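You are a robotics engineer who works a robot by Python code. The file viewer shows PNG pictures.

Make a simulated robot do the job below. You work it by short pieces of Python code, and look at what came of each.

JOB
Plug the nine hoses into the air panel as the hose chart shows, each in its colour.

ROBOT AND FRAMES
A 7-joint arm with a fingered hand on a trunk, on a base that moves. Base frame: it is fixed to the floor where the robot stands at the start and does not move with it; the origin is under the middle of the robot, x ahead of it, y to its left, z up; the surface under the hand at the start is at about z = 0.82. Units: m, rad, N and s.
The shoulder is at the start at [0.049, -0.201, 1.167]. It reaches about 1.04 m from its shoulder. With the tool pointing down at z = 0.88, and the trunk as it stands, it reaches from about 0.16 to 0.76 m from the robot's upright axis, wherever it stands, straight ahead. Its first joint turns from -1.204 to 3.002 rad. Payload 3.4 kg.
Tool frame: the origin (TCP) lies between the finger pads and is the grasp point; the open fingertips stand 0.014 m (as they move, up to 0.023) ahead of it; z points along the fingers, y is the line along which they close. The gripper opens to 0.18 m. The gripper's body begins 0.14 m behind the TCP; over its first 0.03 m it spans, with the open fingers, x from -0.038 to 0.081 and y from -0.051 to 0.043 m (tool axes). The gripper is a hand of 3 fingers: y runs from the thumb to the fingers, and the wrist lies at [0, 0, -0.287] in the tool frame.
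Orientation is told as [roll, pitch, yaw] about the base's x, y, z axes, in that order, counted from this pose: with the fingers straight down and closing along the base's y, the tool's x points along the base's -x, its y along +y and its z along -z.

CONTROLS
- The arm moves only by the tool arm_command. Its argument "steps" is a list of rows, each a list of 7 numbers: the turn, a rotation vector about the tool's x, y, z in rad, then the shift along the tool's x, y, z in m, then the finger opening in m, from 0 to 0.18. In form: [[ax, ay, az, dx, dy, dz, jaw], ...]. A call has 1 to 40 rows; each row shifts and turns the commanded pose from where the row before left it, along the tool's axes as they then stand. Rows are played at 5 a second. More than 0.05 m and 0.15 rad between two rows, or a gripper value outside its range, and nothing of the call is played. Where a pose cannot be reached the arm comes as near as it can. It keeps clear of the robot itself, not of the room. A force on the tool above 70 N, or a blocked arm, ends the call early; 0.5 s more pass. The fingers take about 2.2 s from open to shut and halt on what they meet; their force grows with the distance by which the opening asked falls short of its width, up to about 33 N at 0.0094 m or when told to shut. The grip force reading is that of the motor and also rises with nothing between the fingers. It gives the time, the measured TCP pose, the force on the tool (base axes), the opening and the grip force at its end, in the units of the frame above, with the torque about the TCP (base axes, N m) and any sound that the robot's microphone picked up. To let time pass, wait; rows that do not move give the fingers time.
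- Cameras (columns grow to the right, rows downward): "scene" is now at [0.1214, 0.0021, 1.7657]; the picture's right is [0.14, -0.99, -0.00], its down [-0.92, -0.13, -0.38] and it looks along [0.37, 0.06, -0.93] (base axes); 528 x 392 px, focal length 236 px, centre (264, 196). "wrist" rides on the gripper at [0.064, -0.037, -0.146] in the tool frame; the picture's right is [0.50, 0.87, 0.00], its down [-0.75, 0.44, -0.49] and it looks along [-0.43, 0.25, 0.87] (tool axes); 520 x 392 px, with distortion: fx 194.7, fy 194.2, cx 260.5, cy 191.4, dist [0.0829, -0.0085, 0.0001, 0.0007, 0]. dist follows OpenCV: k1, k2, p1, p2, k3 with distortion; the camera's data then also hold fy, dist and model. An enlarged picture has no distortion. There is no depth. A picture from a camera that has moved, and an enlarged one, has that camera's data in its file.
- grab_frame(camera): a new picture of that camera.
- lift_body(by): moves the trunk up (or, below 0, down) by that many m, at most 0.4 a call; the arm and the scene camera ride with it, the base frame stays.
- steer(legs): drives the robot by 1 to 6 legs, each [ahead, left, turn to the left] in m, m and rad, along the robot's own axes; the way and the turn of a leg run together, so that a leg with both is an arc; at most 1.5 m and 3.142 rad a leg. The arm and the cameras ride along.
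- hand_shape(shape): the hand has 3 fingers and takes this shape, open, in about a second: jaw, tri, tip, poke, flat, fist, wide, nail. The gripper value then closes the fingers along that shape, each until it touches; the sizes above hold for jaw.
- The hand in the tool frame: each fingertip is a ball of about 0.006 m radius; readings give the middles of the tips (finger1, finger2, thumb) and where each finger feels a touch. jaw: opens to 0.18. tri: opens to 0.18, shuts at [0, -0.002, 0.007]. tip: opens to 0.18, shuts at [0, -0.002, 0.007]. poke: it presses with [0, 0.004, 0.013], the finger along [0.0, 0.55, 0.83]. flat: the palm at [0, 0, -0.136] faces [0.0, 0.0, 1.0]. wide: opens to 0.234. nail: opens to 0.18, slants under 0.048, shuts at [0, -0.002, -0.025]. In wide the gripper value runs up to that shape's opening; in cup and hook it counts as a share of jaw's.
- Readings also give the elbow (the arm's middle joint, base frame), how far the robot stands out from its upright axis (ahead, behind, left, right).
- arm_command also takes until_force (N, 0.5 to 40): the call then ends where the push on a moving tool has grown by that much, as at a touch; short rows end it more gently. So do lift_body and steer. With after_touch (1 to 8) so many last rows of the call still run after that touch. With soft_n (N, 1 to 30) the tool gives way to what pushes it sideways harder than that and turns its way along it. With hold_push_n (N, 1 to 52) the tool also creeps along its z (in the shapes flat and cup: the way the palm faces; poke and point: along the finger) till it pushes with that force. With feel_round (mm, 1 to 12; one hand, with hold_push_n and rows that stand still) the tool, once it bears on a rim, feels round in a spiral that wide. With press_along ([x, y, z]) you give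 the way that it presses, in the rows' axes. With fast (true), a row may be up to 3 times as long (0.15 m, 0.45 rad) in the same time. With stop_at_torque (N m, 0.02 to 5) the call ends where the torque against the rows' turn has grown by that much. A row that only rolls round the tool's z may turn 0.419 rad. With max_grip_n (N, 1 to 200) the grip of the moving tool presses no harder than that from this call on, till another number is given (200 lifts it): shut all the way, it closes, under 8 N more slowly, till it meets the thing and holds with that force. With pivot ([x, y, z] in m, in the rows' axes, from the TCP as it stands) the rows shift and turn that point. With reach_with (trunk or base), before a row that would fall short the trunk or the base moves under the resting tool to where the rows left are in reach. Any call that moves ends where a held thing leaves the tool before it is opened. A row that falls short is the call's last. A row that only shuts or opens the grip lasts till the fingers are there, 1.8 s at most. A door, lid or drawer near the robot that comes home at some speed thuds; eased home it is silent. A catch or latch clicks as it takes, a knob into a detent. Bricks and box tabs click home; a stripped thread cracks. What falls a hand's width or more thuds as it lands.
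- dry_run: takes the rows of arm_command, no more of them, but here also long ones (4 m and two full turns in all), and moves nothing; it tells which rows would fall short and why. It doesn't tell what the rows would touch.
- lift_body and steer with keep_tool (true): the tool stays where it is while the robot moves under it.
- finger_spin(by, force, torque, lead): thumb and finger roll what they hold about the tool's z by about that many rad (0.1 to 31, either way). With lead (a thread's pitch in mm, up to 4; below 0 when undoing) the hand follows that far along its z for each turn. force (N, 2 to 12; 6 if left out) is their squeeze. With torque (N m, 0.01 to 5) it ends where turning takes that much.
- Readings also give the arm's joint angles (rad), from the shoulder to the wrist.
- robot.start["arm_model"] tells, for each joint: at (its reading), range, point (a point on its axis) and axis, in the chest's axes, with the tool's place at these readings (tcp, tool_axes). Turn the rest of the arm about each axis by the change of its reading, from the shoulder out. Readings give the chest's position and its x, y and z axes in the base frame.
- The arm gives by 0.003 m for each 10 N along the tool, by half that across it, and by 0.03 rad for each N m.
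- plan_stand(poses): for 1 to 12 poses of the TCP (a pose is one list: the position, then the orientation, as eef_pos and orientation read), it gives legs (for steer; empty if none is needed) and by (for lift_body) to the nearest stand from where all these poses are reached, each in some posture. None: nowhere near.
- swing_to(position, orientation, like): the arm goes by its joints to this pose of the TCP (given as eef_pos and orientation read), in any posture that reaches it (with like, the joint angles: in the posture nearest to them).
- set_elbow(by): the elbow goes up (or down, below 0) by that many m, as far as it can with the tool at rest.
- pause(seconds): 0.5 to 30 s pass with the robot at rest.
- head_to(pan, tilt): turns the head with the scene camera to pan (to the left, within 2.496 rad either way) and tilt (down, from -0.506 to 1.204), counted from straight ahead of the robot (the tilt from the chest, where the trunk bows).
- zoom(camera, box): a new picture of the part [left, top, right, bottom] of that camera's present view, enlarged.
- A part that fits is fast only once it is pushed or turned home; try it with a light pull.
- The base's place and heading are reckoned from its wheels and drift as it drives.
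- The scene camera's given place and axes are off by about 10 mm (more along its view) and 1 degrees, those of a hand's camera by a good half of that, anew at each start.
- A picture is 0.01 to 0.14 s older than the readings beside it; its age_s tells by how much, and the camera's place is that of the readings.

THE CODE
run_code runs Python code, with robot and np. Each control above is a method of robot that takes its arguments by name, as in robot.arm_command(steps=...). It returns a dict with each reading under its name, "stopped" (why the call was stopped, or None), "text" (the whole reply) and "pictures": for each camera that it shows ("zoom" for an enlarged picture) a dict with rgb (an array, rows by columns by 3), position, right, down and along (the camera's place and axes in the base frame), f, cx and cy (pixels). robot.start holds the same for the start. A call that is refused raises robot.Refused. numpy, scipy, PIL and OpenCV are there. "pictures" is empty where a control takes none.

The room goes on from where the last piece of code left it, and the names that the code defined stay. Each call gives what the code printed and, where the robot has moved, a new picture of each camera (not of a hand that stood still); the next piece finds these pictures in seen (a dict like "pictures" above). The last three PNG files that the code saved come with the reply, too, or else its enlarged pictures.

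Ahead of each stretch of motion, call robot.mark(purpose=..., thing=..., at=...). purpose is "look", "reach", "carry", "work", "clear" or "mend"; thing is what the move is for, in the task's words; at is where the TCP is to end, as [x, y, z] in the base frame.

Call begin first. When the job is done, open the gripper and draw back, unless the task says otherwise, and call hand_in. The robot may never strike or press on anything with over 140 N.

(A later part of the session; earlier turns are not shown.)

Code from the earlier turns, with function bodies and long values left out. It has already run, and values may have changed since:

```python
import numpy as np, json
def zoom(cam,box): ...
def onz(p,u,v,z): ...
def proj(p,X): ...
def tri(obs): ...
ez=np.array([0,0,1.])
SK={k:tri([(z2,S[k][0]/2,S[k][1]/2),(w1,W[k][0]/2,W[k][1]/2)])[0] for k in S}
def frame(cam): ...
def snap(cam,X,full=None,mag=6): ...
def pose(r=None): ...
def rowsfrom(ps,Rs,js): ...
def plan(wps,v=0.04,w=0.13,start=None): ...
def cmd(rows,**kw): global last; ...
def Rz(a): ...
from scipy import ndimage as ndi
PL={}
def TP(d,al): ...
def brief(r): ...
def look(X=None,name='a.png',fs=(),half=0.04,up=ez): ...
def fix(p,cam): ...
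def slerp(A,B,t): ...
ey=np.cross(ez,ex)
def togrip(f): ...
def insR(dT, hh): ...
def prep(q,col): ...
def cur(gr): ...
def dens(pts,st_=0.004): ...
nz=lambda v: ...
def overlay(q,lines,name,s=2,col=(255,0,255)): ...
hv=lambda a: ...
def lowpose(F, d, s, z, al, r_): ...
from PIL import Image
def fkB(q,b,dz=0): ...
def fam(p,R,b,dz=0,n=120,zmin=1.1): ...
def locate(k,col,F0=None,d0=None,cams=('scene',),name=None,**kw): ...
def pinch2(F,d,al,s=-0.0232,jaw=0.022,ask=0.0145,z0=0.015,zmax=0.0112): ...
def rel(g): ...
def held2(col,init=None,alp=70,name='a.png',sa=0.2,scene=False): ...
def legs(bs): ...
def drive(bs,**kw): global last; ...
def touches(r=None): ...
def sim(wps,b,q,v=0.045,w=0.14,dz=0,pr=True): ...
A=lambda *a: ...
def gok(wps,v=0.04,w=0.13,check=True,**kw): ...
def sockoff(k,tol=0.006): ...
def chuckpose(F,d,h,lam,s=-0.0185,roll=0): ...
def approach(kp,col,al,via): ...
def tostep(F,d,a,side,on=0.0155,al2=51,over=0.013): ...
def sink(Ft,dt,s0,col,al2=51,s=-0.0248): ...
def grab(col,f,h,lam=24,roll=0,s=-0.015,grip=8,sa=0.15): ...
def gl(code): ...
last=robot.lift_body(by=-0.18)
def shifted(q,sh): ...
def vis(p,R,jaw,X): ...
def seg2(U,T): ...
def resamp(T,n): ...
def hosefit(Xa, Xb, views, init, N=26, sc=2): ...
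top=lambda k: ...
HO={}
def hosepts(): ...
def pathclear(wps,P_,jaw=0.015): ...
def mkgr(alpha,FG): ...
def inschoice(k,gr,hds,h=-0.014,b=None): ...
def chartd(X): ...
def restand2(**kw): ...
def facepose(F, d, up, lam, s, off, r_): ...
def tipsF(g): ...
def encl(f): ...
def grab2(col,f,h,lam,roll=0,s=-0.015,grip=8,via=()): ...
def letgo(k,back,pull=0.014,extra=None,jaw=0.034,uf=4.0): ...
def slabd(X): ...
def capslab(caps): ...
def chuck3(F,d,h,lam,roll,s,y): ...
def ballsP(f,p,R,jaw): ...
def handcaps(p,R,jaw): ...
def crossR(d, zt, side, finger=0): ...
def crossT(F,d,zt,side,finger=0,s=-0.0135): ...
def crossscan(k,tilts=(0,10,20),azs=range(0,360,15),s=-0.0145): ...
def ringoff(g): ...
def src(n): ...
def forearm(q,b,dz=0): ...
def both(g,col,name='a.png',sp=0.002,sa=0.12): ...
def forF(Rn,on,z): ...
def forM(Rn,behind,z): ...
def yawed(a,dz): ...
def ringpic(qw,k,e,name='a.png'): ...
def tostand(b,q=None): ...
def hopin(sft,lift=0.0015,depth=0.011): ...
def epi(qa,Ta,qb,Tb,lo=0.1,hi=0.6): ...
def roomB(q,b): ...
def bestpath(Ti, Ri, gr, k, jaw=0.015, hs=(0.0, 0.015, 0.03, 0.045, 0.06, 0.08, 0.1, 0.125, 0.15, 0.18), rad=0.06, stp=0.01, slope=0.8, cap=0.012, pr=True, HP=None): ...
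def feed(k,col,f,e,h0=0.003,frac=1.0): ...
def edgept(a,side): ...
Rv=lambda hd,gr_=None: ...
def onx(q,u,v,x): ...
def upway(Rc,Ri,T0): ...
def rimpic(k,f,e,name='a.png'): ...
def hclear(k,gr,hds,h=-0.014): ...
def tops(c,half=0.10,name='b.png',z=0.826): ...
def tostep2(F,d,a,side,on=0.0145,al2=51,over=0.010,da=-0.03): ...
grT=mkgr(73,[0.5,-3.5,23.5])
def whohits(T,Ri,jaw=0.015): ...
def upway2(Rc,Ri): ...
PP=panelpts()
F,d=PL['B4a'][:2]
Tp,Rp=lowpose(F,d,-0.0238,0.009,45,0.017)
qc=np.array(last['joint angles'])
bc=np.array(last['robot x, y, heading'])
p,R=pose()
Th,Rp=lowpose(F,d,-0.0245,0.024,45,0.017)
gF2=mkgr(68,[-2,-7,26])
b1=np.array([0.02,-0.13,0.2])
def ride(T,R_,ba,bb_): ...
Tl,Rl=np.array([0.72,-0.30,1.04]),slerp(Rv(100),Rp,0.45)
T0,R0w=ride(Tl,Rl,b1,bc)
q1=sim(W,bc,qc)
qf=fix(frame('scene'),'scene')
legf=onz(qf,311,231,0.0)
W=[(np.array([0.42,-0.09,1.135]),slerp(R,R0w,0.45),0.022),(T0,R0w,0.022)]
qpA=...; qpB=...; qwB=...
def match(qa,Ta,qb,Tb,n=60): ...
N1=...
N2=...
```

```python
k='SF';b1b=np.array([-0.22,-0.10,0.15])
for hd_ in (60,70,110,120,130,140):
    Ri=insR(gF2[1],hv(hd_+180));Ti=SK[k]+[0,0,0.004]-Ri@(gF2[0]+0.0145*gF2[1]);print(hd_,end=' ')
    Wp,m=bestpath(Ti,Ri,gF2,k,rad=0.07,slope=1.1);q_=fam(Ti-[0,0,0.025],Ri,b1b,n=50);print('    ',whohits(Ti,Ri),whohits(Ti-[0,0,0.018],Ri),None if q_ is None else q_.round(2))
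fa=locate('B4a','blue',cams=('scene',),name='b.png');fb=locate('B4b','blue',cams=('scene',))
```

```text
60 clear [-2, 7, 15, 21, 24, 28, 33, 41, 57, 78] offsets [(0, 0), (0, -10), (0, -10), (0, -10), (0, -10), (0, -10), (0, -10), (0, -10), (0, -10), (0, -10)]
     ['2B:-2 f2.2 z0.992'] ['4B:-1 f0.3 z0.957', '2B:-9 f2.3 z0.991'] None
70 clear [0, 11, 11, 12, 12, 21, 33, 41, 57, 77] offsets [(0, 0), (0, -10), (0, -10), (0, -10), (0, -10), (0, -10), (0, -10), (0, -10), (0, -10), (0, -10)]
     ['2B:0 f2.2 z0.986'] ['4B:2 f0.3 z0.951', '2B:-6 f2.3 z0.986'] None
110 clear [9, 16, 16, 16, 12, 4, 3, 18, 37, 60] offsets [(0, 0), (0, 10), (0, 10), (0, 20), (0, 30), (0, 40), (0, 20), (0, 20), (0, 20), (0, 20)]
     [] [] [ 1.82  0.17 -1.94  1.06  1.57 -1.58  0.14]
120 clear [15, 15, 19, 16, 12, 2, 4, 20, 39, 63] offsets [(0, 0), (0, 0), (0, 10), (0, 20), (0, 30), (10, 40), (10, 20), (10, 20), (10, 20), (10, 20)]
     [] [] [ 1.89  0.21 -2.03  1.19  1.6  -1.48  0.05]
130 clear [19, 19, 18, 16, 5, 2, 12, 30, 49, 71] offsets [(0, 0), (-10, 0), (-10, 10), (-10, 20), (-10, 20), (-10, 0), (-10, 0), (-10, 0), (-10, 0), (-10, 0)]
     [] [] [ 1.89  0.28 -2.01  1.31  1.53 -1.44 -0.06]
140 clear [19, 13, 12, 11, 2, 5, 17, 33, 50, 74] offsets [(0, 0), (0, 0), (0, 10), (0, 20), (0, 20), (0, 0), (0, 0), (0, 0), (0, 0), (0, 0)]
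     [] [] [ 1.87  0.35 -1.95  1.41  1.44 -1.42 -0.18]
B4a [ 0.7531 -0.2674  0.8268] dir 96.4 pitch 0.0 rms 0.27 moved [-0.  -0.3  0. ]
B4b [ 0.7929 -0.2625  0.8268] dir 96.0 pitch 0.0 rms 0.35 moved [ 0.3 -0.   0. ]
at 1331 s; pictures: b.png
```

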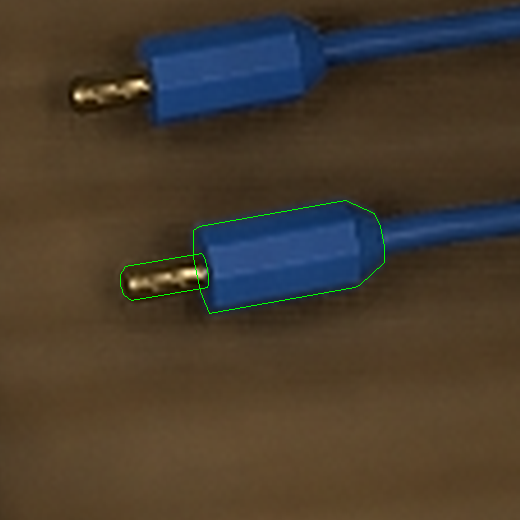

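```python
F,d=PL['B4a'][:2];Tp,Rp=lowpose(F,d,-0.0238,0.009,45,0.017);Ft=edgept(0.245,-1)+0.0145*ey;Tc,R2=lowpose(Ft,ey,-0.0243,0.009,51,0.0182)
qc=np.array(last['joint angles']);bc=np.array(last['robot x, y, heading'])
q1=sim([(Tp,Rp,None),(Tc,R2,None)],bc,qc)
Rup=lambda hd,al:TP(hv(hd),np.radians(al))
for Te,Re,nm in ((np.array([0.46,-0.40,1.28]),Rv(95),'Rv95'),(np.array([0.46,-0.40,1.28]),Rup(95,90),'vert'),(np.array([0.46,-0.40,1.28]),Rup(110,75),'75'),(np.array([0.46,-0.38,1.28]),Rup(130,70),'130/70'),(np.array([0.5,-0.38,1.28]),Rv(110),'Rv110')):
    print(nm,end=' ');WA2=[(np.array([0.73,-0.29,1.03]),slerp(R2,Re,0.35),0.),(np.array([0.63,-0.35,1.22]),slerp(R2,Re,0.8),0.),(Te,Re,0.)]
    q2=sim([(Tc+[0,-0.018,0.055],R2,0.)]+WA2,bc,q1)
    for b_ in ([-0.24,0.05,0.15],[-0.15,0.19,0.15]): print('   ',fkB(q2,np.array(b_))[0].round(2),end='')
    print()
```

```text
10 rows; end [ 1.41  0.94 -1.4   1.24  2.31 -1.18 -0.32  0.    1.11] min margins [1.09 1.29 0.98 1.   0.55 0.42 2.59] err 0.0 elbow 1.11
Rv95 15 rows; end [ 2.97  0.81 -2.19  1.96  2.25 -2.01  0.46  0.05  1.44] min margins [0.   1.19 0.34 0.55 0.55 0.   2.55] err 0.046 elbow 1.12
    [ 0.21 -0.22  1.25]    [ 0.3  -0.08  1.25]
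vert 15 rows; end [ 0.13  1.19  0.87  1.76  2.81 -1.6   0.38  0.    1.05] min margins [1.28 1.16 1.17 0.75 0.   0.41 2.62] err 0.0 elbow 1.05
    [ 0.19 -0.24  1.28]    [ 0.28 -0.1   1.28]
75 15 rows; end [ 0.94  1.36  0.01  1.53  2.86 -1.91  0.29  0.    1.14] min margins [1.12 1.19 1.17 0.93 0.   0.1  2.71] err 0.0 elbow 1.12
    [ 0.19 -0.24  1.28]    [ 0.28 -0.1   1.28]
130/70 15 rows; end [ 1.31  1.21 -0.35  1.52  2.86 -2.01  0.25  0.04  1.15] min margins [0.78 1.14 0.5  0.52 0.   0.   2.47] err 0.043 elbow 1.12
    [ 0.18 -0.2   1.27]    [ 0.27 -0.06  1.27]
Rv110 13 rows; end [ 2.97  0.81 -2.15  1.94  2.18 -2.01  0.18  0.01  1.44] min margins [0.   1.22 0.42 0.58 0.55 0.   2.73] err 0.007 elbow 1.12
    [ 0.23 -0.22  1.28]    [ 0.32 -0.08  1.28]
at 1331 s; pictures: none, as the robot has not moved
```

```python
Te,Re=np.array([0.535,-0.36,1.29]),Rv(108)
WA2=[(np.array([0.73,-0.29,1.03]),slerp(R2,Re,0.4),0.),(np.array([0.65,-0.34,1.22]),slerp(R2,Re,0.85),0.),(Te,Re,0.)]
q2=sim([(Tc+[0,-0.018,0.055],R2,0.)]+WA2,bc,q1)
RiS=insR(gF2[1],hv(68+180));TiS=SK['SF']+[0,0,0.01]-RiS@(gF2[0]+0.0145*gF2[1])
for b2 in ([-0.10,0.16,-0.25],[-0.06,0.17,-0.4],[-0.12,0.14,-0.15],[-0.08,0.2,-0.3]):
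    b2=np.array(b2);pl,Rl,_=fkB(q2,b2);print(b2,'hand lands',pl.round(2))
    q3=sim([(np.array([0.31,-0.26,1.12]),slerp(Rl,RiS,0.5),0.),(np.array([0.44,-0.23,1.03]),RiS,0.),(TiS+[-0.02,-0.04,0.04],RiS,0.),(TiS-[0,0,0.03],RiS,0.)],b2,q2);print('   ',forearm(q3,b2))
    pc,Rc=chuckpose(np.array([0.42,-0.22,0.6]),-ez,hv(175),29)
    q4=sim([(TiS+[-0.02,-0.04,0.06],RiS,0.),(np.array([0.40,-0.24,0.99]),slerp(RiS,Rc,0.6),0.),(np.array([0.33,-0.24,0.85]),Rc,0.),(np.array([0.33,-0.23,0.70]),Rc,0.),(pc,Rc,0.)],b2,q3)
    for hd_ in (125,145):
        Ri=insR(grT[1],hv(hd_+180));Ti=SK['4A']+[0,0,-0.022]-Ri@(grT[0]+0.0145*grT[1]);q_=fam(Ti,Ri,b2,n=60);print('    4A',hd_,None if q_ is None else (q_.round(2),forearm(q_,b2)[2]))
```

```text
13 rows; end [ 2.9   0.73 -2.14  1.8   2.16 -2.01  0.16  0.    1.45] min margins [0.07 1.13 0.43 0.71 0.55 0.   2.73] err 0.0 elbow 1.12
[-0.1   0.16 -0.25] hand lands [ 0.26 -0.27  1.29]
13 rows; end [ 1.98  0.07 -2.22  1.12  1.95 -1.51  0.48  0.    1.27] min margins [0.1  0.47 0.3  0.5  0.72 0.08 2.49] err 0.0 elbow 1.27
    (array([ 0.257, -0.14 ,  1.269]), array([ 0.594, -0.03 ,  1.169]), 44)
26 rows; end [ 1.58  0.89 -2.44  1.89  0.28 -0.64 -0.36  0.    1.12] min margins [0.45 0.51 0.   0.01 0.87 0.41 2.11] err 0.0 elbow 1.12
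    4A 125 None
    4A 145 (array([ 1.69, -0.35, -1.69,  0.69,  1.38, -1.46, -0.68]), 144)
[-0.06  0.17 -0.4 ] hand lands [ 0.23 -0.31  1.29]
13 rows; end [ 2.01 -0.04 -2.19  1.18  1.96 -1.49  0.49  0.    1.28] min margins [0.1  0.37 0.36 0.51 0.7  0.08 2.51] err 0.0 elbow 1.28
    (array([ 0.26 , -0.14 ,  1.278]), array([ 0.594, -0.03 ,  1.169]), 44)
26 rows; end [ 1.56  0.8  -2.42  1.9   0.29 -0.64 -0.44  0.    1.11] min margins [0.49 0.41 0.   0.   0.86 0.43 2.12] err 0.0 elbow 1.11
    4A 125 None
    4A 145 (array([ 1.69, -0.4 , -1.66,  0.86,  1.36, -1.48, -0.6 ]), 138)
[-0.12  0.14 -0.15] hand lands [ 0.28 -0.26  1.29]
13 rows; end [ 1.99  0.14 -2.24  1.12  1.96 -1.52  0.51  0.    1.27] min margins [0.1  0.54 0.26 0.47 0.72 0.07 2.45] err 0.0 elbow 1.27
    (array([ 0.26 , -0.149,  1.269]), array([ 0.594, -0.03 ,  1.169]), 44)
26 rows; end [ 1.58  0.94 -2.46  1.91  0.26 -0.66 -0.3   0.    1.12] min margins [0.41 0.58 0.   0.   0.87 0.4  2.13] err 0.006 elbow 1.12
    4A 125 None
    4A 145 (array([ 1.68, -0.33, -1.69,  0.57,  1.39, -1.45, -0.71]), 145)
[-0.08  0.2  -0.3 ] hand lands [ 0.26 -0.25  1.29]
13 rows; end [ 2.    0.11 -2.22  1.19  1.92 -1.49  0.46  0.    1.27] min margins [0.1  0.51 0.29 0.51 0.73 0.07 2.54] err 0.0 elbow 1.27
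    (array([ 0.256, -0.13 ,  1.275]), array([ 0.594, -0.03 ,  1.169]), 44)
26 rows; end [ 1.57  0.92 -2.43  1.86  0.29 -0.57 -0.46  0.    1.12] min margins [0.45 0.55 0.   0.04 0.9  0.43 1.95] err 0.0 elbow 1.12
    4A 125 (array([ 1.69, -0.4 , -1.71,  0.62,  1.41, -1.54, -0.4 ]), 153)
    4A 145 (array([ 1.68, -0.23, -1.65,  0.94,  1.33, -1.49, -0.6 ]), 137)
at 1331 s; pictures: none, as the robot has not moved
```

```python
b2=np.array([-0.07,0.2,-0.33]);L=legs([b2.tolist()])[0]
for t in np.linspace(0,1,6)[1:]:
    th=L[2]*t;dv=Rz(bc[2]+th/2)@np.array([L[0],L[1],0])*t*np.sin(th/2)/(th/2);b_=np.r_[bc[:2]+dv[:2],bc[2]+th];print(b_.round(2),fkB(q2,b_)[0].round(2))
f=approach('B4a','blue',45,[])
fb=locate('B4b','blue',cams=('wrist',))
```

```text
[-0.01 -0.07  0.09] [ 0.48 -0.35  1.29]
[-0.04 -0.   -0.01] [ 0.42 -0.34  1.29]
[-0.05  0.06 -0.12] [ 0.36 -0.32  1.29]
[-0.07  0.13 -0.22] [ 0.31 -0.29  1.29]
[-0.07  0.2  -0.33] [ 0.26 -0.26  1.29]
went 8 rows; err mm [ 0.3  2.4 -1.7] deg [-0.3 -0.1  0.1] F [0.5, -0.5, 0.0] stop None q [1.475, 0.909, -1.417, 1.079, 2.241, -1.354, -0.38]
[0.4177, -0.541, 1.1274]
B4a [ 0.752  -0.2675  0.8268] dir 97.2 pitch 0.0 rms 0.1 moved [-1.1 -0.1  0. ]
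[[ -5.   -1.   40.8]
 [-23.1 -16.8  22.5]
 [-22.7  13.1  22.2]]
B4b [ 0.7916 -0.2629  0.8268] dir 97.4 pitch 0.0 rms 0.06 moved [-1.2 -0.5  0. ]
at 1334 s; pictures: scene, wrist, b.png
```

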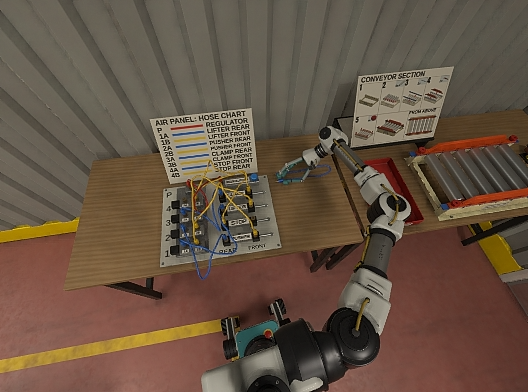

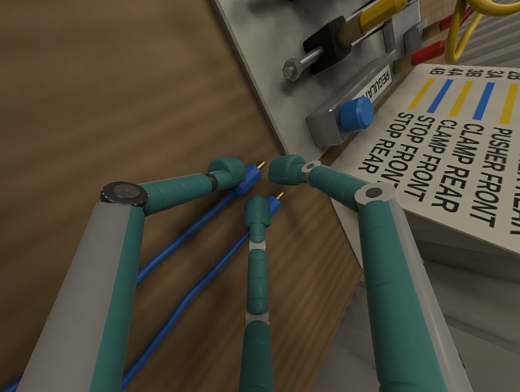

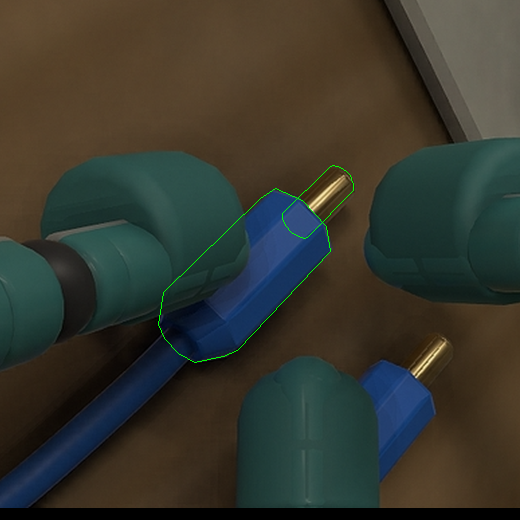

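```python
F,d=f[0],f[1]
ok=pinch2(F,d,45,s=-0.0238);print(ok)
look(F-0.012*d,fs=[f],half=0.04)
```

```text
went 1 rows; err mm [ 0.9 -0.6 -0.8] deg [ 0.   0.3 -0. ] F [-0.2, -0.3, 0.9] stop None q [1.463, 0.901, -1.414, 1.063, 2.234, -1.361, -0.407]
went 6 rows; err mm [-0.3 -1.1  4. ] deg [ 0.2  0.2 -0. ] F [0.4, -0.5, 2.5] stop stopped in row 6: the force on the tool changed by as much as was asked; the commanded pose now lies on the row's line, as far along as the tool got q [1.45, 0.894, -1.407, 1.052, 2.231, -1.36, -0.412]
  p [0.7545, -0.2911, 0.838] F [0.4, -0.5, 2.5] T [-0.01, 0.02, -0.01] w 0.0228 g 0.1
  tipsG [[-0.6, -16.7, 6.2], [15.5, 8.8, 6.4], [-14.5, 9.2, 6.6]]
  touchG [None, None, [-14.2, 13.0, 14.6]]
  > stopped in row 6: the force on the tool changed by as much as was asked; the commanded pose now lies on the row's line, as far along as the tool got
[[ -7.5   1.1  26.4]
 [-25.5 -15.1   8.3]
 [-25.6  14.9   7.8]]
  p [0.7546, -0.2897, 0.8378] F [0.1, -0.1, 1.6] T [-0.01, 0.02, 0.02] w 0.0195 g 2.7
  tipsG [[0.5, -11.8, 6.2], [13.1, 6.3, 6.8], [-12.4, 7.1, 6.4]]
  > mean force: [-0.31, -0.53, 1.61]
  touchG [[0.3, -8.1, 10.4], [8.8, 7.3, 5.9], [-8.7, 8.4, 9.2]]
[[ -9.6  -0.3  22.7]
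 [-22.1 -13.    9.6]
 [-23.   12.5   9.2]]
True
at 1337 s; pictures: scene, wrist, a.png
```

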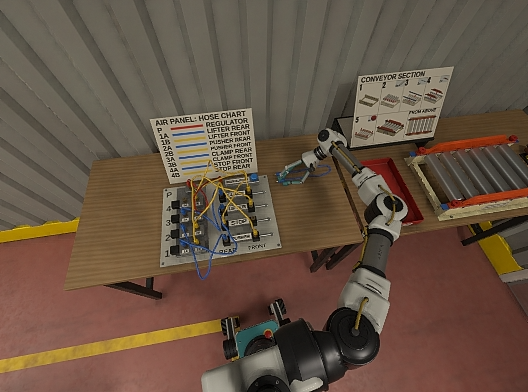

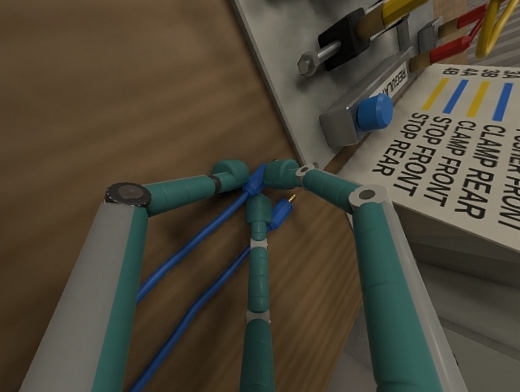

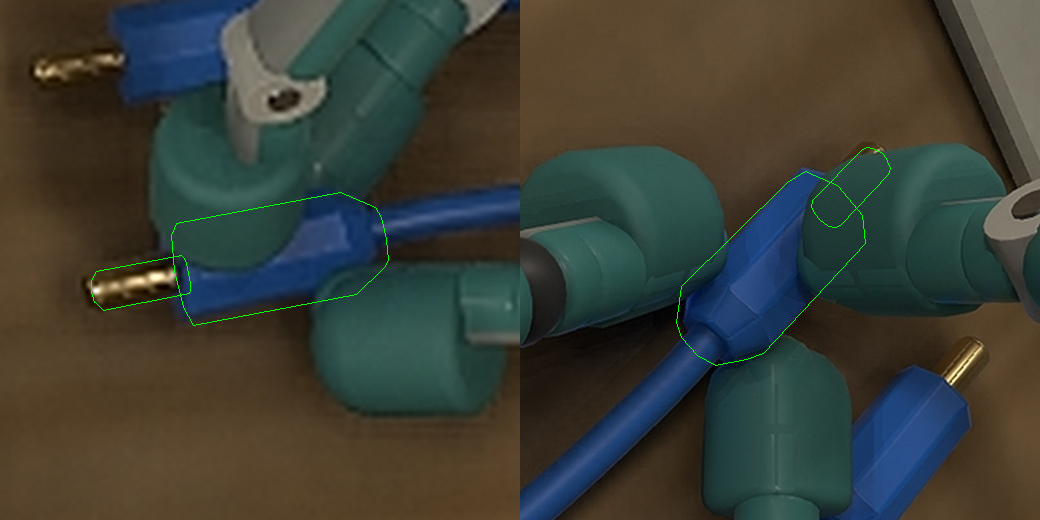

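```python
Ft,dt,s0=tostep(F+0.001*d,d,0.243,-1,on=0.0145,over=0.008)
g=sink(Ft,dt,s0,'blue',s=-0.0243);print('encl',encl(g))
```

```text
went 8 rows; err mm [ 0.3 -0.1 -1.6] deg [ 0.1 -0.4 -0.1] F [-0.5, -1.0, -1.1] stop None q [1.398, 0.958, -1.386, 1.285, 2.29, -1.18, -0.281]
  p [0.7322, -0.2293, 0.8483] F [-0.5, -1.0, -1.1] T [0.0, 0.0, 0.01] w 0.0189 g 3.3
  tipsG [[0.8, -10.6, 6.4], [13.4, 7.6, 7.0], [-12.9, 7.8, 6.9]]
  touchG [None, [7.6, 7.6, 6.0], [-8.4, 8.5, 7.4]]
along error mm -0.5
went 5 rows; err mm [ 0.4 -0.1  5. ] deg [-0.  -0.   0.1] F [1.2, 0.6, 2.0] stop stopped in row 5: the force on the tool changed by as much as was asked; the commanded pose now lies on the row's line, as far along as the tool got q [1.379, 0.951, -1.377, 1.271, 2.285, -1.171, -0.3]
  p [0.7328, -0.2288, 0.8395] F [1.2, 0.6, 2.0] T [0.03, -0.03, 0.02] w 0.0232 g 0.0
  tipsG [[0.7, -18.6, 6.8], [15.8, 8.2, 7.8], [-15.8, 8.5, 7.3]]
  touchG [[1.9, -14.5, 10.8], None, [-14.1, 13.7, 15.0]]
  > stopped in row 5: the force on the tool changed by as much as was asked; the commanded pose now lies on the row's line, as far along as the tool got
scores [24.0, 23.9, 23.8] ang [0.  0.2 0.1] F [ 0.7338 -0.2064  0.8348] d [-0.01  1.    0.03] moved [ 3.  -1.6 -0.7]
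plug along, left, up mm [-2.4 -2.5 -0. ] yaw -3.3 pitch 1.8
[[ -4.8   1.1  30.7]
 [-20.  -14.9   9.2]
 [-22.4  16.6   9.3]]
encl 6.5
at 1343 s; pictures: scene, wrist, a.png
```

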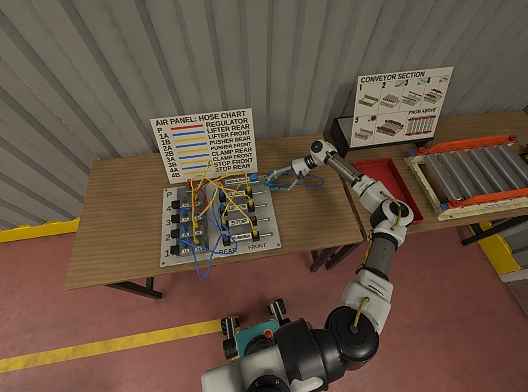

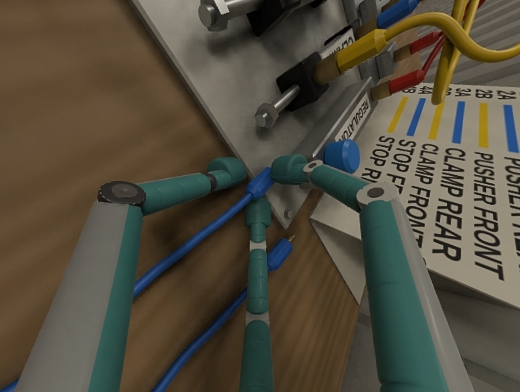

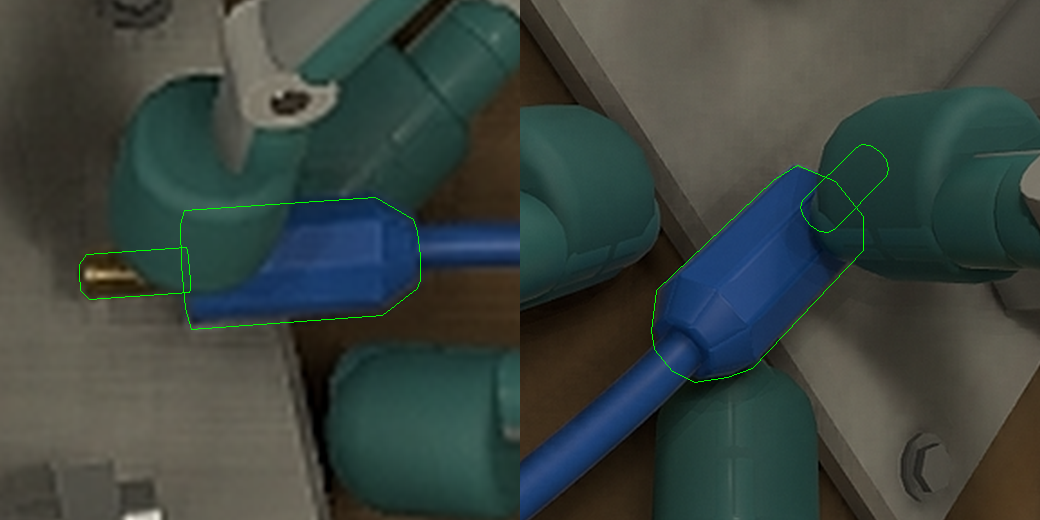

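```python
p,R=pose()
WA2=[(np.array([0.725,-0.295,1.03]),slerp(R,Re,0.4),0.),(np.array([0.65,-0.34,1.22]),slerp(R,Re,0.85),0.),(Te,Re,0.)]
W=[(p+[0,-0.018,0.055],R,0.)]+WA2;t_=robot.dry_run(steps=plan(W,0.045,0.14))['text'];print(t_)
if 'every row' in t_:
    r=cmd(rowsfrom([p,p-[0,0,0.001]-0.0015*dt],[R]*2,[0,0.0]),max_grip_n=6);brief(r)
    robot.mark(purpose='carry',thing='blue hose plug to STOP FRONT',at=(SK['SF']+[0,0,0.025]).tolist())
    r=gok([(p+[0,-0.004,0.02],R,0.0),(p+[0,-0.02,0.055],R,0.0)],v=0.02,check=False,max_grip_n=7);brief(r)
    f=held2('blue',alp=62);gr=togrip(f)
```

```text
every row is in reach
fingertips at the last pose, as now bent (base frame): [[0.528, -0.347, 1.275], [0.551, -0.367, 1.284], [0.521, -0.376, 1.285]]
  p [0.7328, -0.2307, 0.8391] F [0.0, 0.4, 1.1] T [0.07, 0.01, -0.03] w 0.012 g 4.1
  tipsG [[0.3, -21.2, 7.8], [10.8, 5.9, 7.9], [-9.3, 5.6, 8.1]]
  touchG [[2.4, -18.1, 11.7], [6.8, 3.4, 6.7], [-5.5, 3.1, 6.9]]
went 3 rows; err mm [ 0.6  0.8 -3. ] deg [-0.1  0.1  0.5] F [0.6, -0.6, 0.4] stop None q [1.433, 1.004, -1.337, 1.309, 2.278, -1.239, -0.234]
  p [0.7334, -0.248, 0.8915] F [0.6, -0.6, 0.4] T [0.02, 0.04, 0.02] w 0.0129 g 5.1
  tipsG [[0.1, -18.8, 6.4], [6.7, 5.4, 7.6], [-8.7, 4.4, 6.4]]
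  touchG [[0.2, -13.5, 8.6], [4.0, 2.5, 5.7], [-4.3, 1.8, 5.2]]
scores [17.6, 17.0, 15.4, 15.4] ang [0.  0.3 0.5 0.5] k 0.972 | tilt 75.4 G: F [  0.5 -10.5  18.6] alpha 65.6 side 0.2 ball dist [12.5 11.8 12.5] ball s [ -7.7 -16.5 -17.3]
at 1345 s; pictures: scene, wrist, a.png
```

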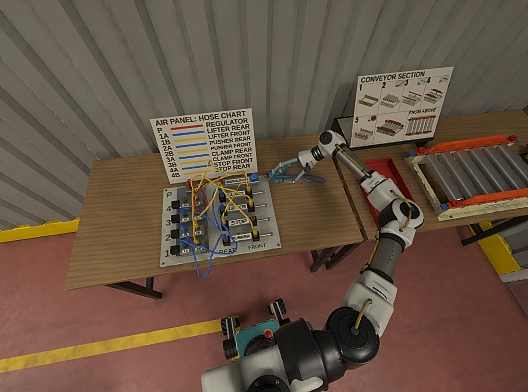

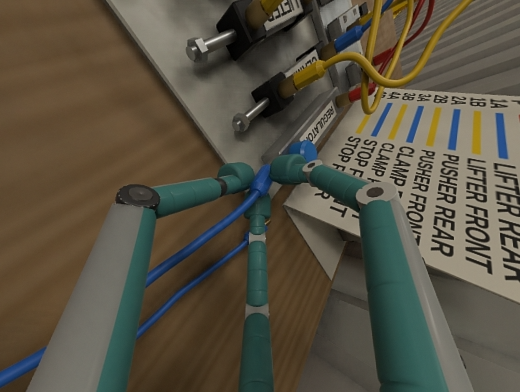

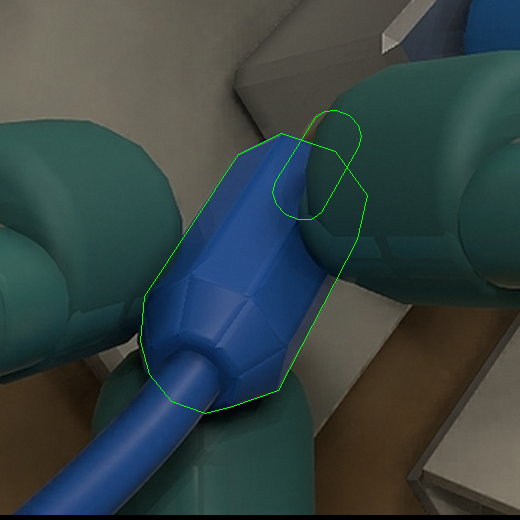

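```python
r=gok(WA2,v=0.045,w=0.14,check=False);brief(r)
f=held2('blue',init=cur(gr));gr=togrip(f)
if r['gripper_width']>0.005 and touches()>=2:
    drive([b2.tolist()])
    f=held2('blue',init=cur(gr));gr=togrip(f)
Image.fromarray(frame('scene')['rgb']).resize((1056,784),Image.BICUBIC).save('b.png')
```

```text
went 12 rows; err mm [-1.1  0.2  0.8] deg [-0.2 -0.1 -0.2] F [-0.6, -0.4, -0.2] stop None q [2.889, 0.744, -2.117, 1.822, 2.164, -2.021, 0.178]
  p [0.5339, -0.3598, 1.2908] F [-0.6, -0.4, -0.2] T [0.04, 0.0, -0.01] w 0.013 g 3.9
  tipsG [[-1.1, -16.9, 6.2], [8.4, 4.5, 7.1], [-8.7, 4.4, 6.4]]
  touchG [[-0.8, -13.3, 8.0], [4.8, 2.2, 4.9], [-4.9, 2.1, 6.1]]
scores [28.4, 28.4, 28.4, 28.4] ang [0.  0.  0.1 0. ] k 0.971 | tilt 15.1 G: F [-5.2 -7.  19.4] alpha 70.9 side -14.8 ball dist [13.8 11.5  9.9] ball s [-10.  -18.4 -14.6]
base [-0.0706, 0.2045, -0.338] None tcp [0.2502, -0.2643, 1.2911] g 5.1 0.0125
scores [28.2, 28.0, 27.7, 27.6] ang [0.  0.1 0.2 0.1] k 0.978 | tilt 20.5 G: F [-6.3 -9.3 20.2] alpha 72.2 side -20.0 ball dist [11.2 12.3 12. ] ball s [-11.5 -20.4 -15.5]
at 1358 s; pictures: scene, wrist, a.png, b.png
```

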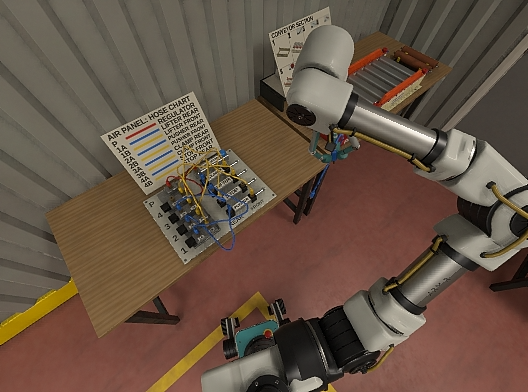

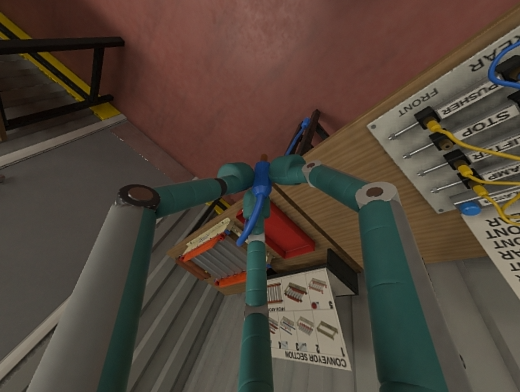

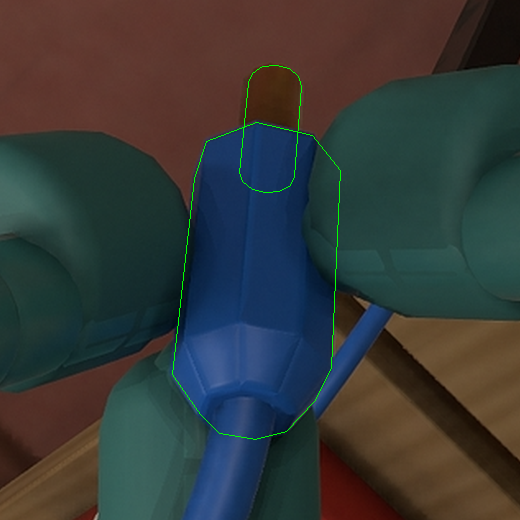

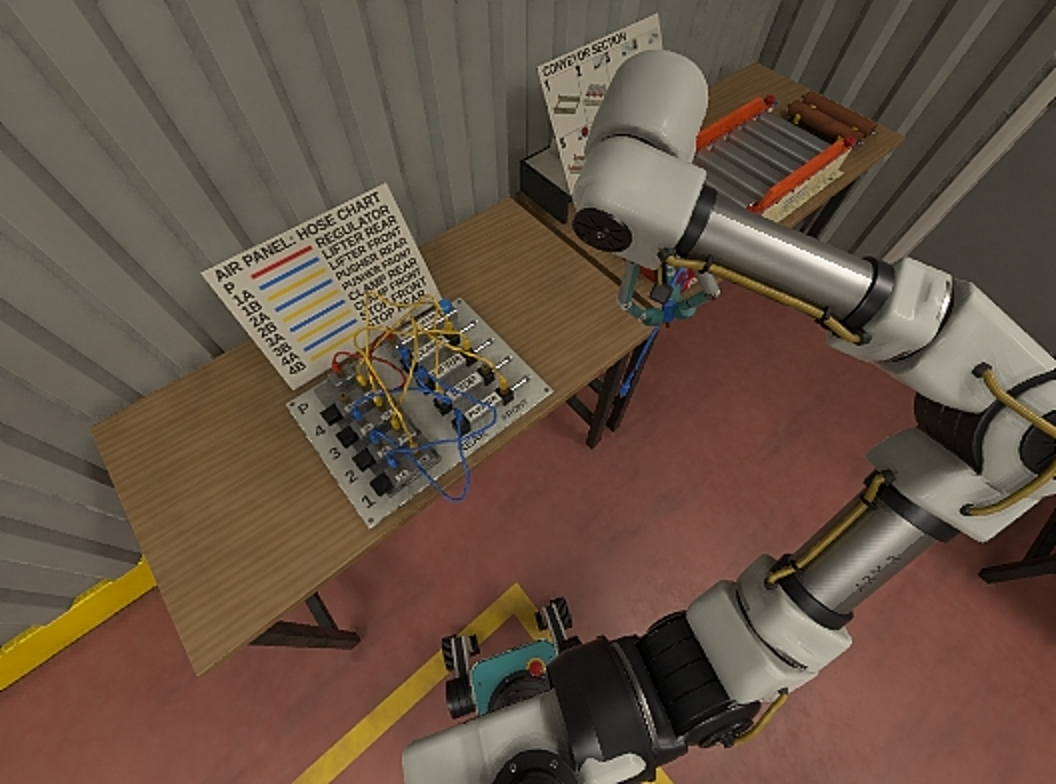

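```python
sh=restand2(cams=('scene',))
k='SF';hd=72;g0=mkgr(72,[-1,-8,21]);gm=(0.5*(gr[0]+g0[0]),nz(gr[1]+g0[1]))
Ri=insR(gm[1],hv(hd+180));Ti=SK[k]+[0,0,0.004]-Ri@(gm[0]+0.0145*gm[1]);p,R=pose()
print(whohits(Ti,Ri),whohits(Ti-[0,0,0.018],Ri))
W=[(np.array([0.30,-0.26,1.12]),slerp(R,Ri,0.6),None),(np.array([0.44,-0.23,1.02]),Ri,None),(Ti+[-0.015,-0.05,0.04],Ri,None),(Ti+[0,-0.014,0.014],Ri,None)]
c1,c2=pathclear(W,hosepts()),pathclear(W,PP);print(c1[-14:],min(c2))
if min(c1)>-3 and min(c2)>8:
    r=gok(W,v=0.036,w=0.11)
    f=held2('blue',init=cur(gr));gr=togrip(f);e=sockoff(k,0.008)
    print('tip off',((f[0]+0.0142*f[1]-SK[k]-e)*1000).round(1),last['grasp_force'])
    ringpic(fix(frame('wrist'),'wrist'),k,e,'b.png')
```

```text
scene 4A [ 0.1 -5.2] 0.84 | 
rms mm 0.053 max 0.37 cal [[ 1.8 -4.3  5.7  6.5  3.7  3.4]
 [ 0.5  1.1  2.4 -3.9  9.7 -6.6]] sd wrist [0.3 0.3 0.6 0.5 0.5 0.7] stands [[  6.8  -5.8 -10.5]
 [  6.4  -3.1  -6. ]
 [  5.8  -2.8  -6.2]
 [  6.   -2.7  -6.2]
 [  6.8  -3.8  -8. ]
 [  2.   -5.7  -9.5]
 [ -1.4  -2.7  -5.6]
 [  0.3  -3.6  -2.9]
 [  2.9  -4.9  -4.7]
 [  0.7  -3.1  -9. ]
 [ -1.5  -0.9  -4.6]
 [  0.6   5.4   4.2]
 [  0.5   1.6  -0.1]
 [  0.8   0.8  -0. ]
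 [  1.6   1.9   1.1]
 [  1.    2.9   1.4]
 [  2.6   2.4   4.9]
 [  1.9   2.    4. ]
 [  0.4   1.8   2.2]
 [  2.6   1.5   4.2]
 [  3.1  -0.3   2.9]
 [  2.9   3.4   9.3]
 [  1.6   4.8   2.7]
 [ -0.1   5.5   2.5]
 [  2.3  10.7   5.1]
 [  1.4   5.7   4.1]
 [  0.5   5.    6.5]] sd sock [1.02 1.45 0.52]
panel shift mm [-0.4 -4.8] deg -0.33 1
['2B:-8 f0.3 z1.025'] ['2B:-10 f2.2 z0.960']
[116, 102, 89, 77, 65, 54, 44, 37, 30, 25, 22, 19, 12, 4] 29
went 15 rows; err mm [ 0.8 -0.4 -0.8] deg [0.  0.2 0.4] F [-0.2, 0.3, -0.3] stop None q [2.098, 0.298, -2.152, 1.566, 1.707, -1.365, 0.627]
scores [-13.4, -13.5, -13.8, -14.1] ang [0.  0.4 0.3 0.3] k 0.97 | tilt 16.8 G: F [ -6.2 -12.2  17. ] alpha 56.2 side -16.6 ball dist [11.3  9.3 10. ] ball s [ -7.1 -21.  -16.2]

socket offset mm [0.1 0.2 0. ] ['SF'] [1]
tip off [-1.1 -5.3 19.9] 5.2
at 1370 s; pictures: scene, wrist, a.png, b.png
```

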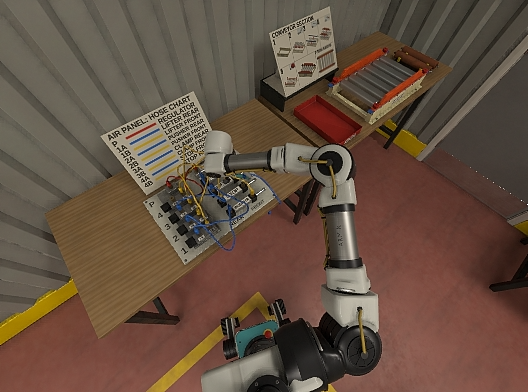

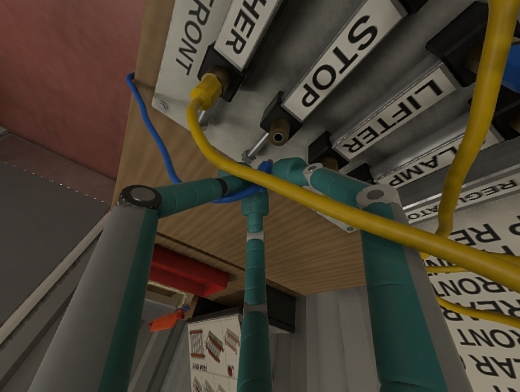

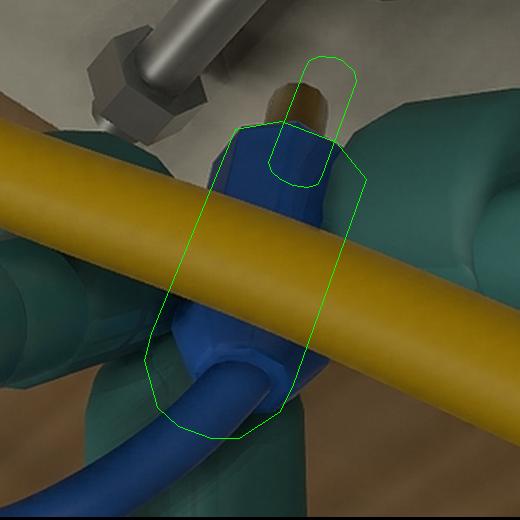

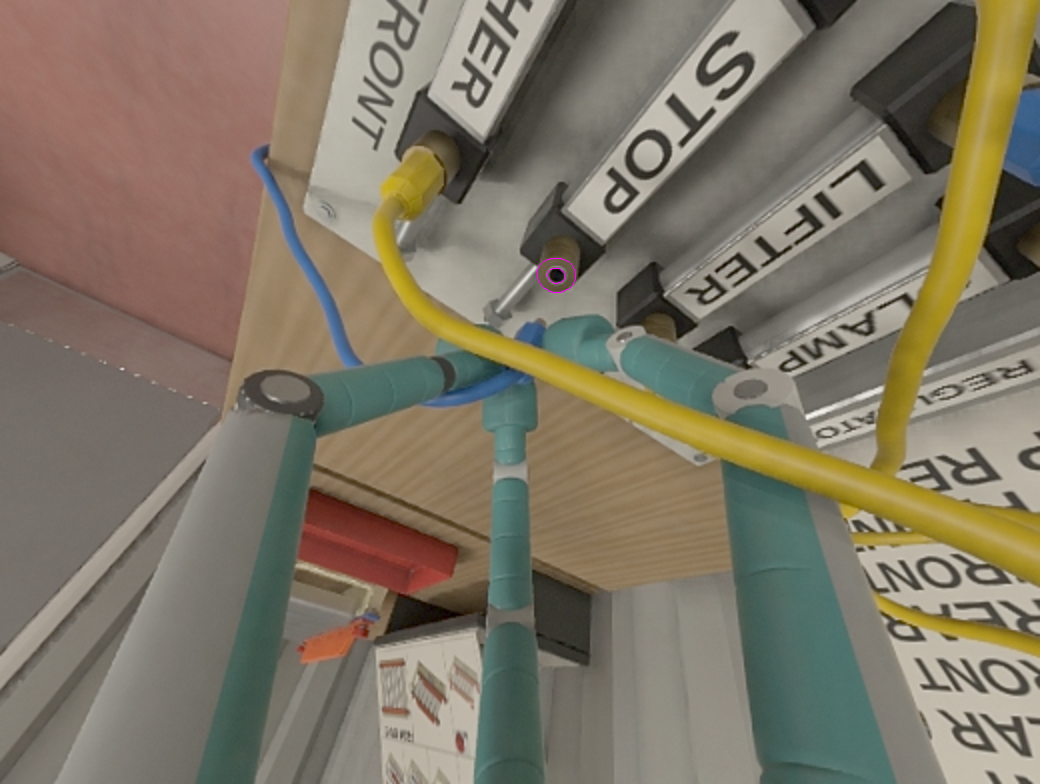

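```python
if 'prep0' not in globals(): prep0=prep
def prep(q,col):
    out=prep0(q,col)
    if col=='blue':
        a=q['rgb'].astype(np.float32);y=(a[...,0]>1.9*a[...,2]+12)&(a[...,1]>0.62*a[...,0])&(a[...,1]>1.7*a[...,2]+8)
        y=ndi.binary_opening(y,iterations=3);lab,n_=ndi.label(y)
        if n_:
            sz=ndi.sum(y,lab,range(1,n_+1));y=np.isin(lab,1+np.where(sz>4000)[0])
        out['occ']=ndi.binary_dilation(ndi.binary_closing(y,iterations=4),iterations=5).astype(np.float32)
    return out
p,R=pose();gi=mkgr(76,[-2,-9,22])
f=held2('blue',init=cur(gi));gr=togrip(f);print('tip off',((f[0]+0.0142*f[1]-SK[k]-e)*1000).round(1))
for hd_ in (72,85,100):
    Ri=insR(gr[1],hv(hd_+180));Ti=SK[k]+[0,0,0.004]-Ri@(gr[0]+0.0145*gr[1]);print(hd_,whohits(Ti,Ri),whohits(Ti-[0,0,0.018],Ri))
```

```text
scores [0.8, 0.8, 0.8, 0.6] ang [0.  0.3 0.4 1.2] k 0.978 | tilt 24.4 G: F [  3.2 -12.2  20.6] alpha 65.5 side 13.3 ball dist [10.2 11.1 10.9] ball s [-10.  -19.6 -21. ]
tip off [ 14.2 -13.8  18.9]
72 ['2B:-2 f3.0 z1.074'] ['4B:1 f0.3 z0.954', '2B:-7 f3.0 z1.074']
85 ['2B:-13 f3.0 z1.074'] ['2B:-21 f3.0 z1.074']
100 ['2B:-13 f3.0 z1.072'] ['2B:-21 f3.0 z1.071']
at 1372 s; pictures: a.png
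```

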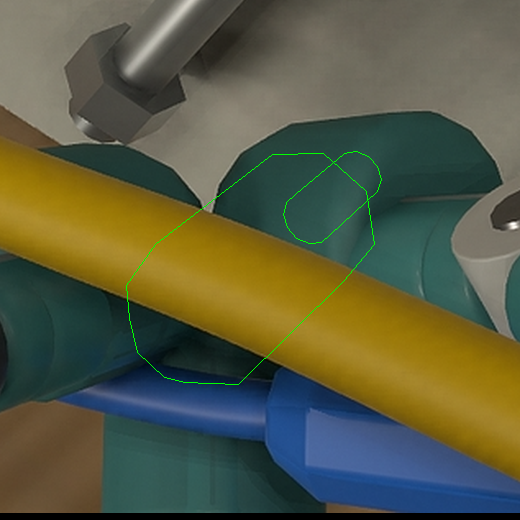

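```python
qw=fix(frame('wrist'),'wrist');Image.fromarray(np.clip((qw['rgb']/255.)**0.75*255,0,255).astype(np.uint8)).resize((1040,784),Image.BICUBIC).save('a.png')
qz=fix(zoom('wrist',[190,135,350,255]),'wrist');Image.fromarray(np.clip((qz['rgb']/255.)**0.7*255,0,255).astype(np.uint8)).resize((1040,784),Image.BICUBIC).save('b.png')
qs=fix(snap('scene',pose()[0]+[0,-0.02,0],mag=6),'scene');Image.fromarray(qs['rgb']).resize((1056,784),Image.BICUBIC).save('c.png')
r=robot.grab_frame(camera='wrist');print(r['text'])
```

```text
taken
at 1375 s; pictures: a.png, b.png, c.png
```

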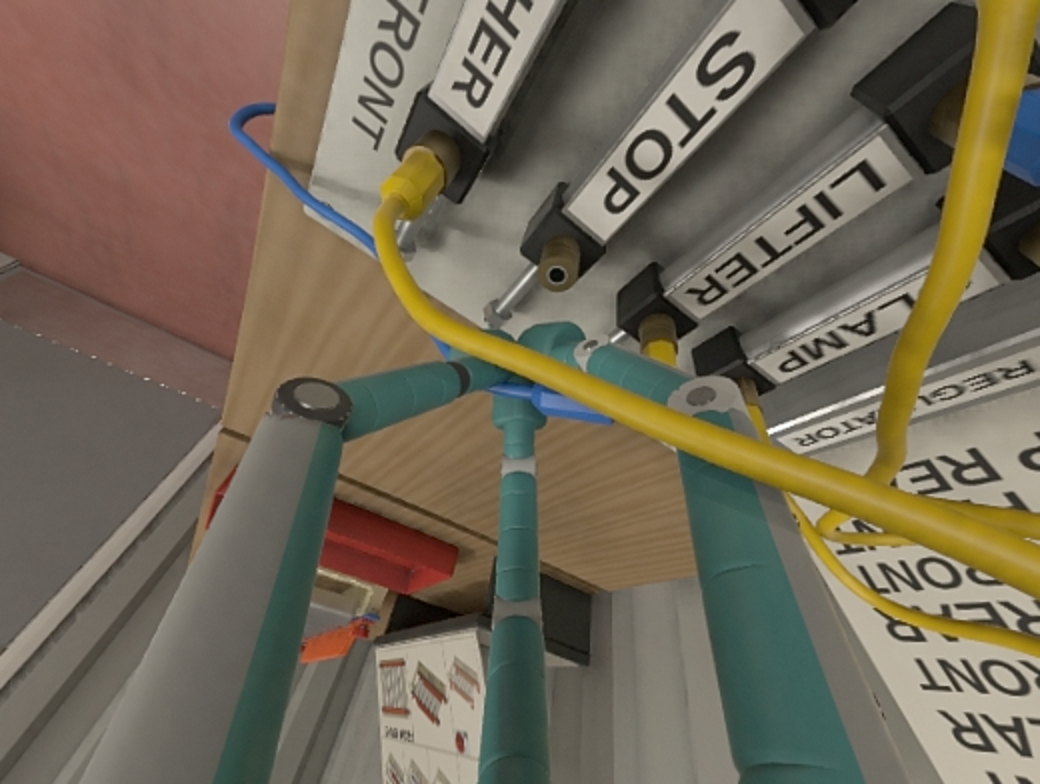

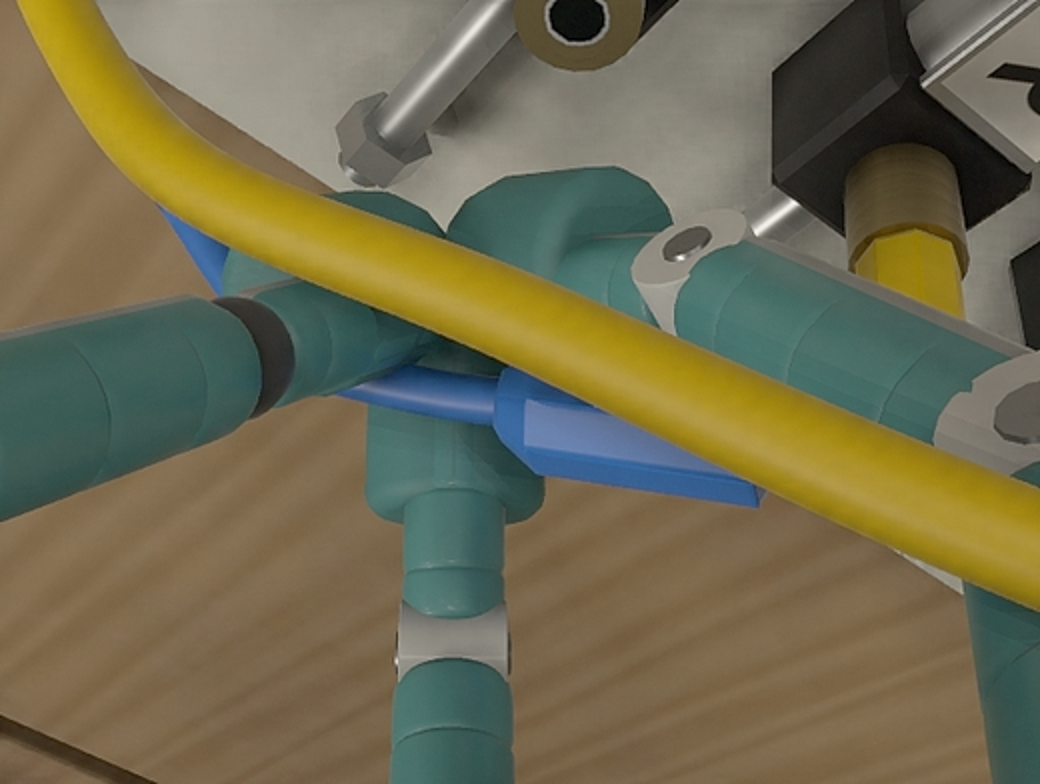

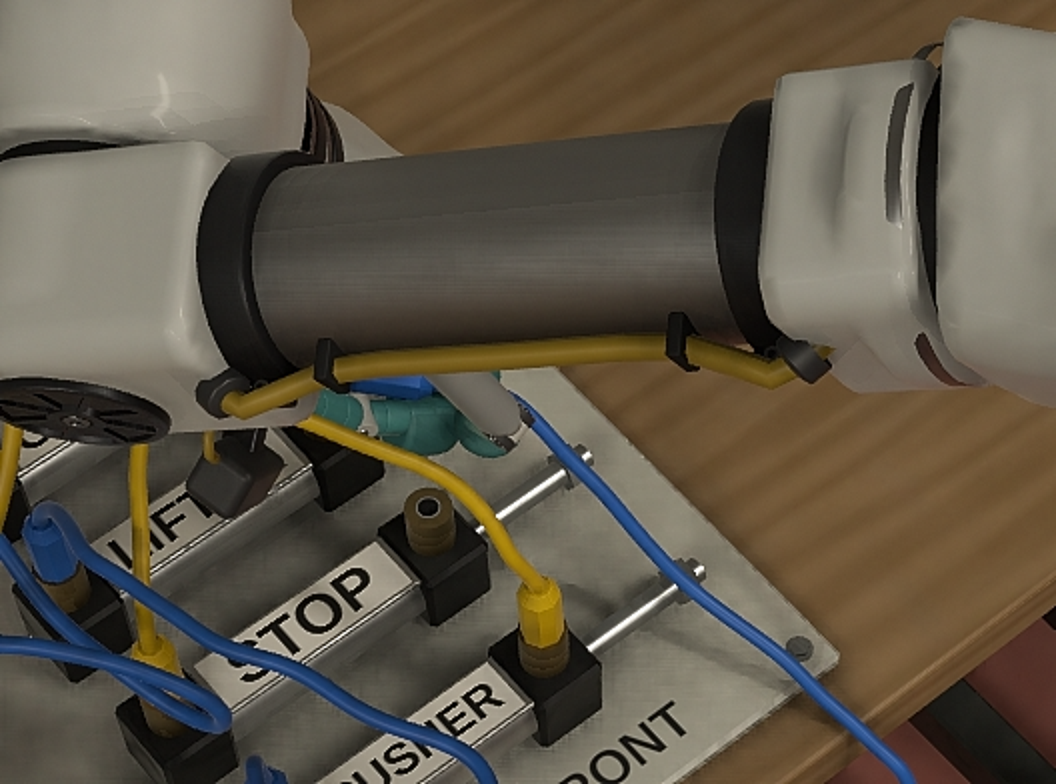

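```python
Rk=lambda hd,lam:chuckpose(np.zeros(3),-ez,hv(hd),lam)[1]
p,R=pose();bc=np.array(last['robot x, y, heading']);qc=np.array(last['joint angles'])
V=lambda *a:np.array(a,float)
WU=[(V(0.535,-0.195,0.975),R,0.),(V(0.45,-0.24,1.06),Rk(95,22),0.),(V(0.385,-0.27,1.22),Rk(125,38),0.),(V(0.41,-0.28,1.38),Rk(145,52),0.),(V(0.545,-0.265,1.385),Rk(150,52),0.)]
WL=[(V(0.55,-0.33,1.31),Rk(145,50),0.),(V(0.555,-0.42,1.21),Rk(145,48),0.),(V(0.58,-0.49,1.12),Rk(145,46),0.),(V(0.64,-0.51,1.04),Rk(145,46),0.),(V(0.69,-0.45,0.96),Rk(140,45),0.),(V(0.70,-0.36,0.865),Rk(130,45),0.)]
W=WU+WL
print(robot.dry_run(steps=rowsfrom([p]+[w_[0] for w_ in W],[R]+[w_[1] for w_ in W],[0.]*(len(W)+1)))['text'])
print(pathclear(WU,hosepts(),0.0)[:14],min(pathclear(W,hosepts(),0.0)[14:]))
q1=sim(W,bc,qc);print(forearm(q1,bc),roomB(q1,bc))
qf=fix(frame('scene'),'scene');print('table corner',onz(qf,257,100,0.819).round(3),onz(qf,322,168,0.819).round(3))
qz=fix(zoom('wrist',[190,135,350,255]),'wrist');Image.fromarray(np.clip((qz['rgb']/255.)**0.7*255,0,255).astype(np.uint8)).resize((1040,784),Image.BICUBIC).save('b.png')
```

```text
every row is in reach
fingertips at the last pose, as now bent (base frame): [[0.701, -0.361, 0.855], [0.708, -0.362, 0.86], [0.702, -0.368, 0.861]]
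[14, 22, 28, 34, 40, 46, 55, 66, 77, 90, 103, 117, 130, 142] 85
38 rows; end [ 1.76  0.35 -2.24  1.09  1.05 -0.92 -0.42  0.    1.18] min margins [0.17 0.75 0.33 0.41 1.1  0.38 1.87] err 0.0 elbow 1.18
(array([ 0.221, -0.227,  1.182]), array([ 0.57 , -0.204,  1.068]), 84) [0.325, 0.186, 0.082]
table corner [ 1.02  -0.558  0.819] [ 0.423 -0.523  0.819]
at 1375 s; pictures: scene, wrist, b.png
```

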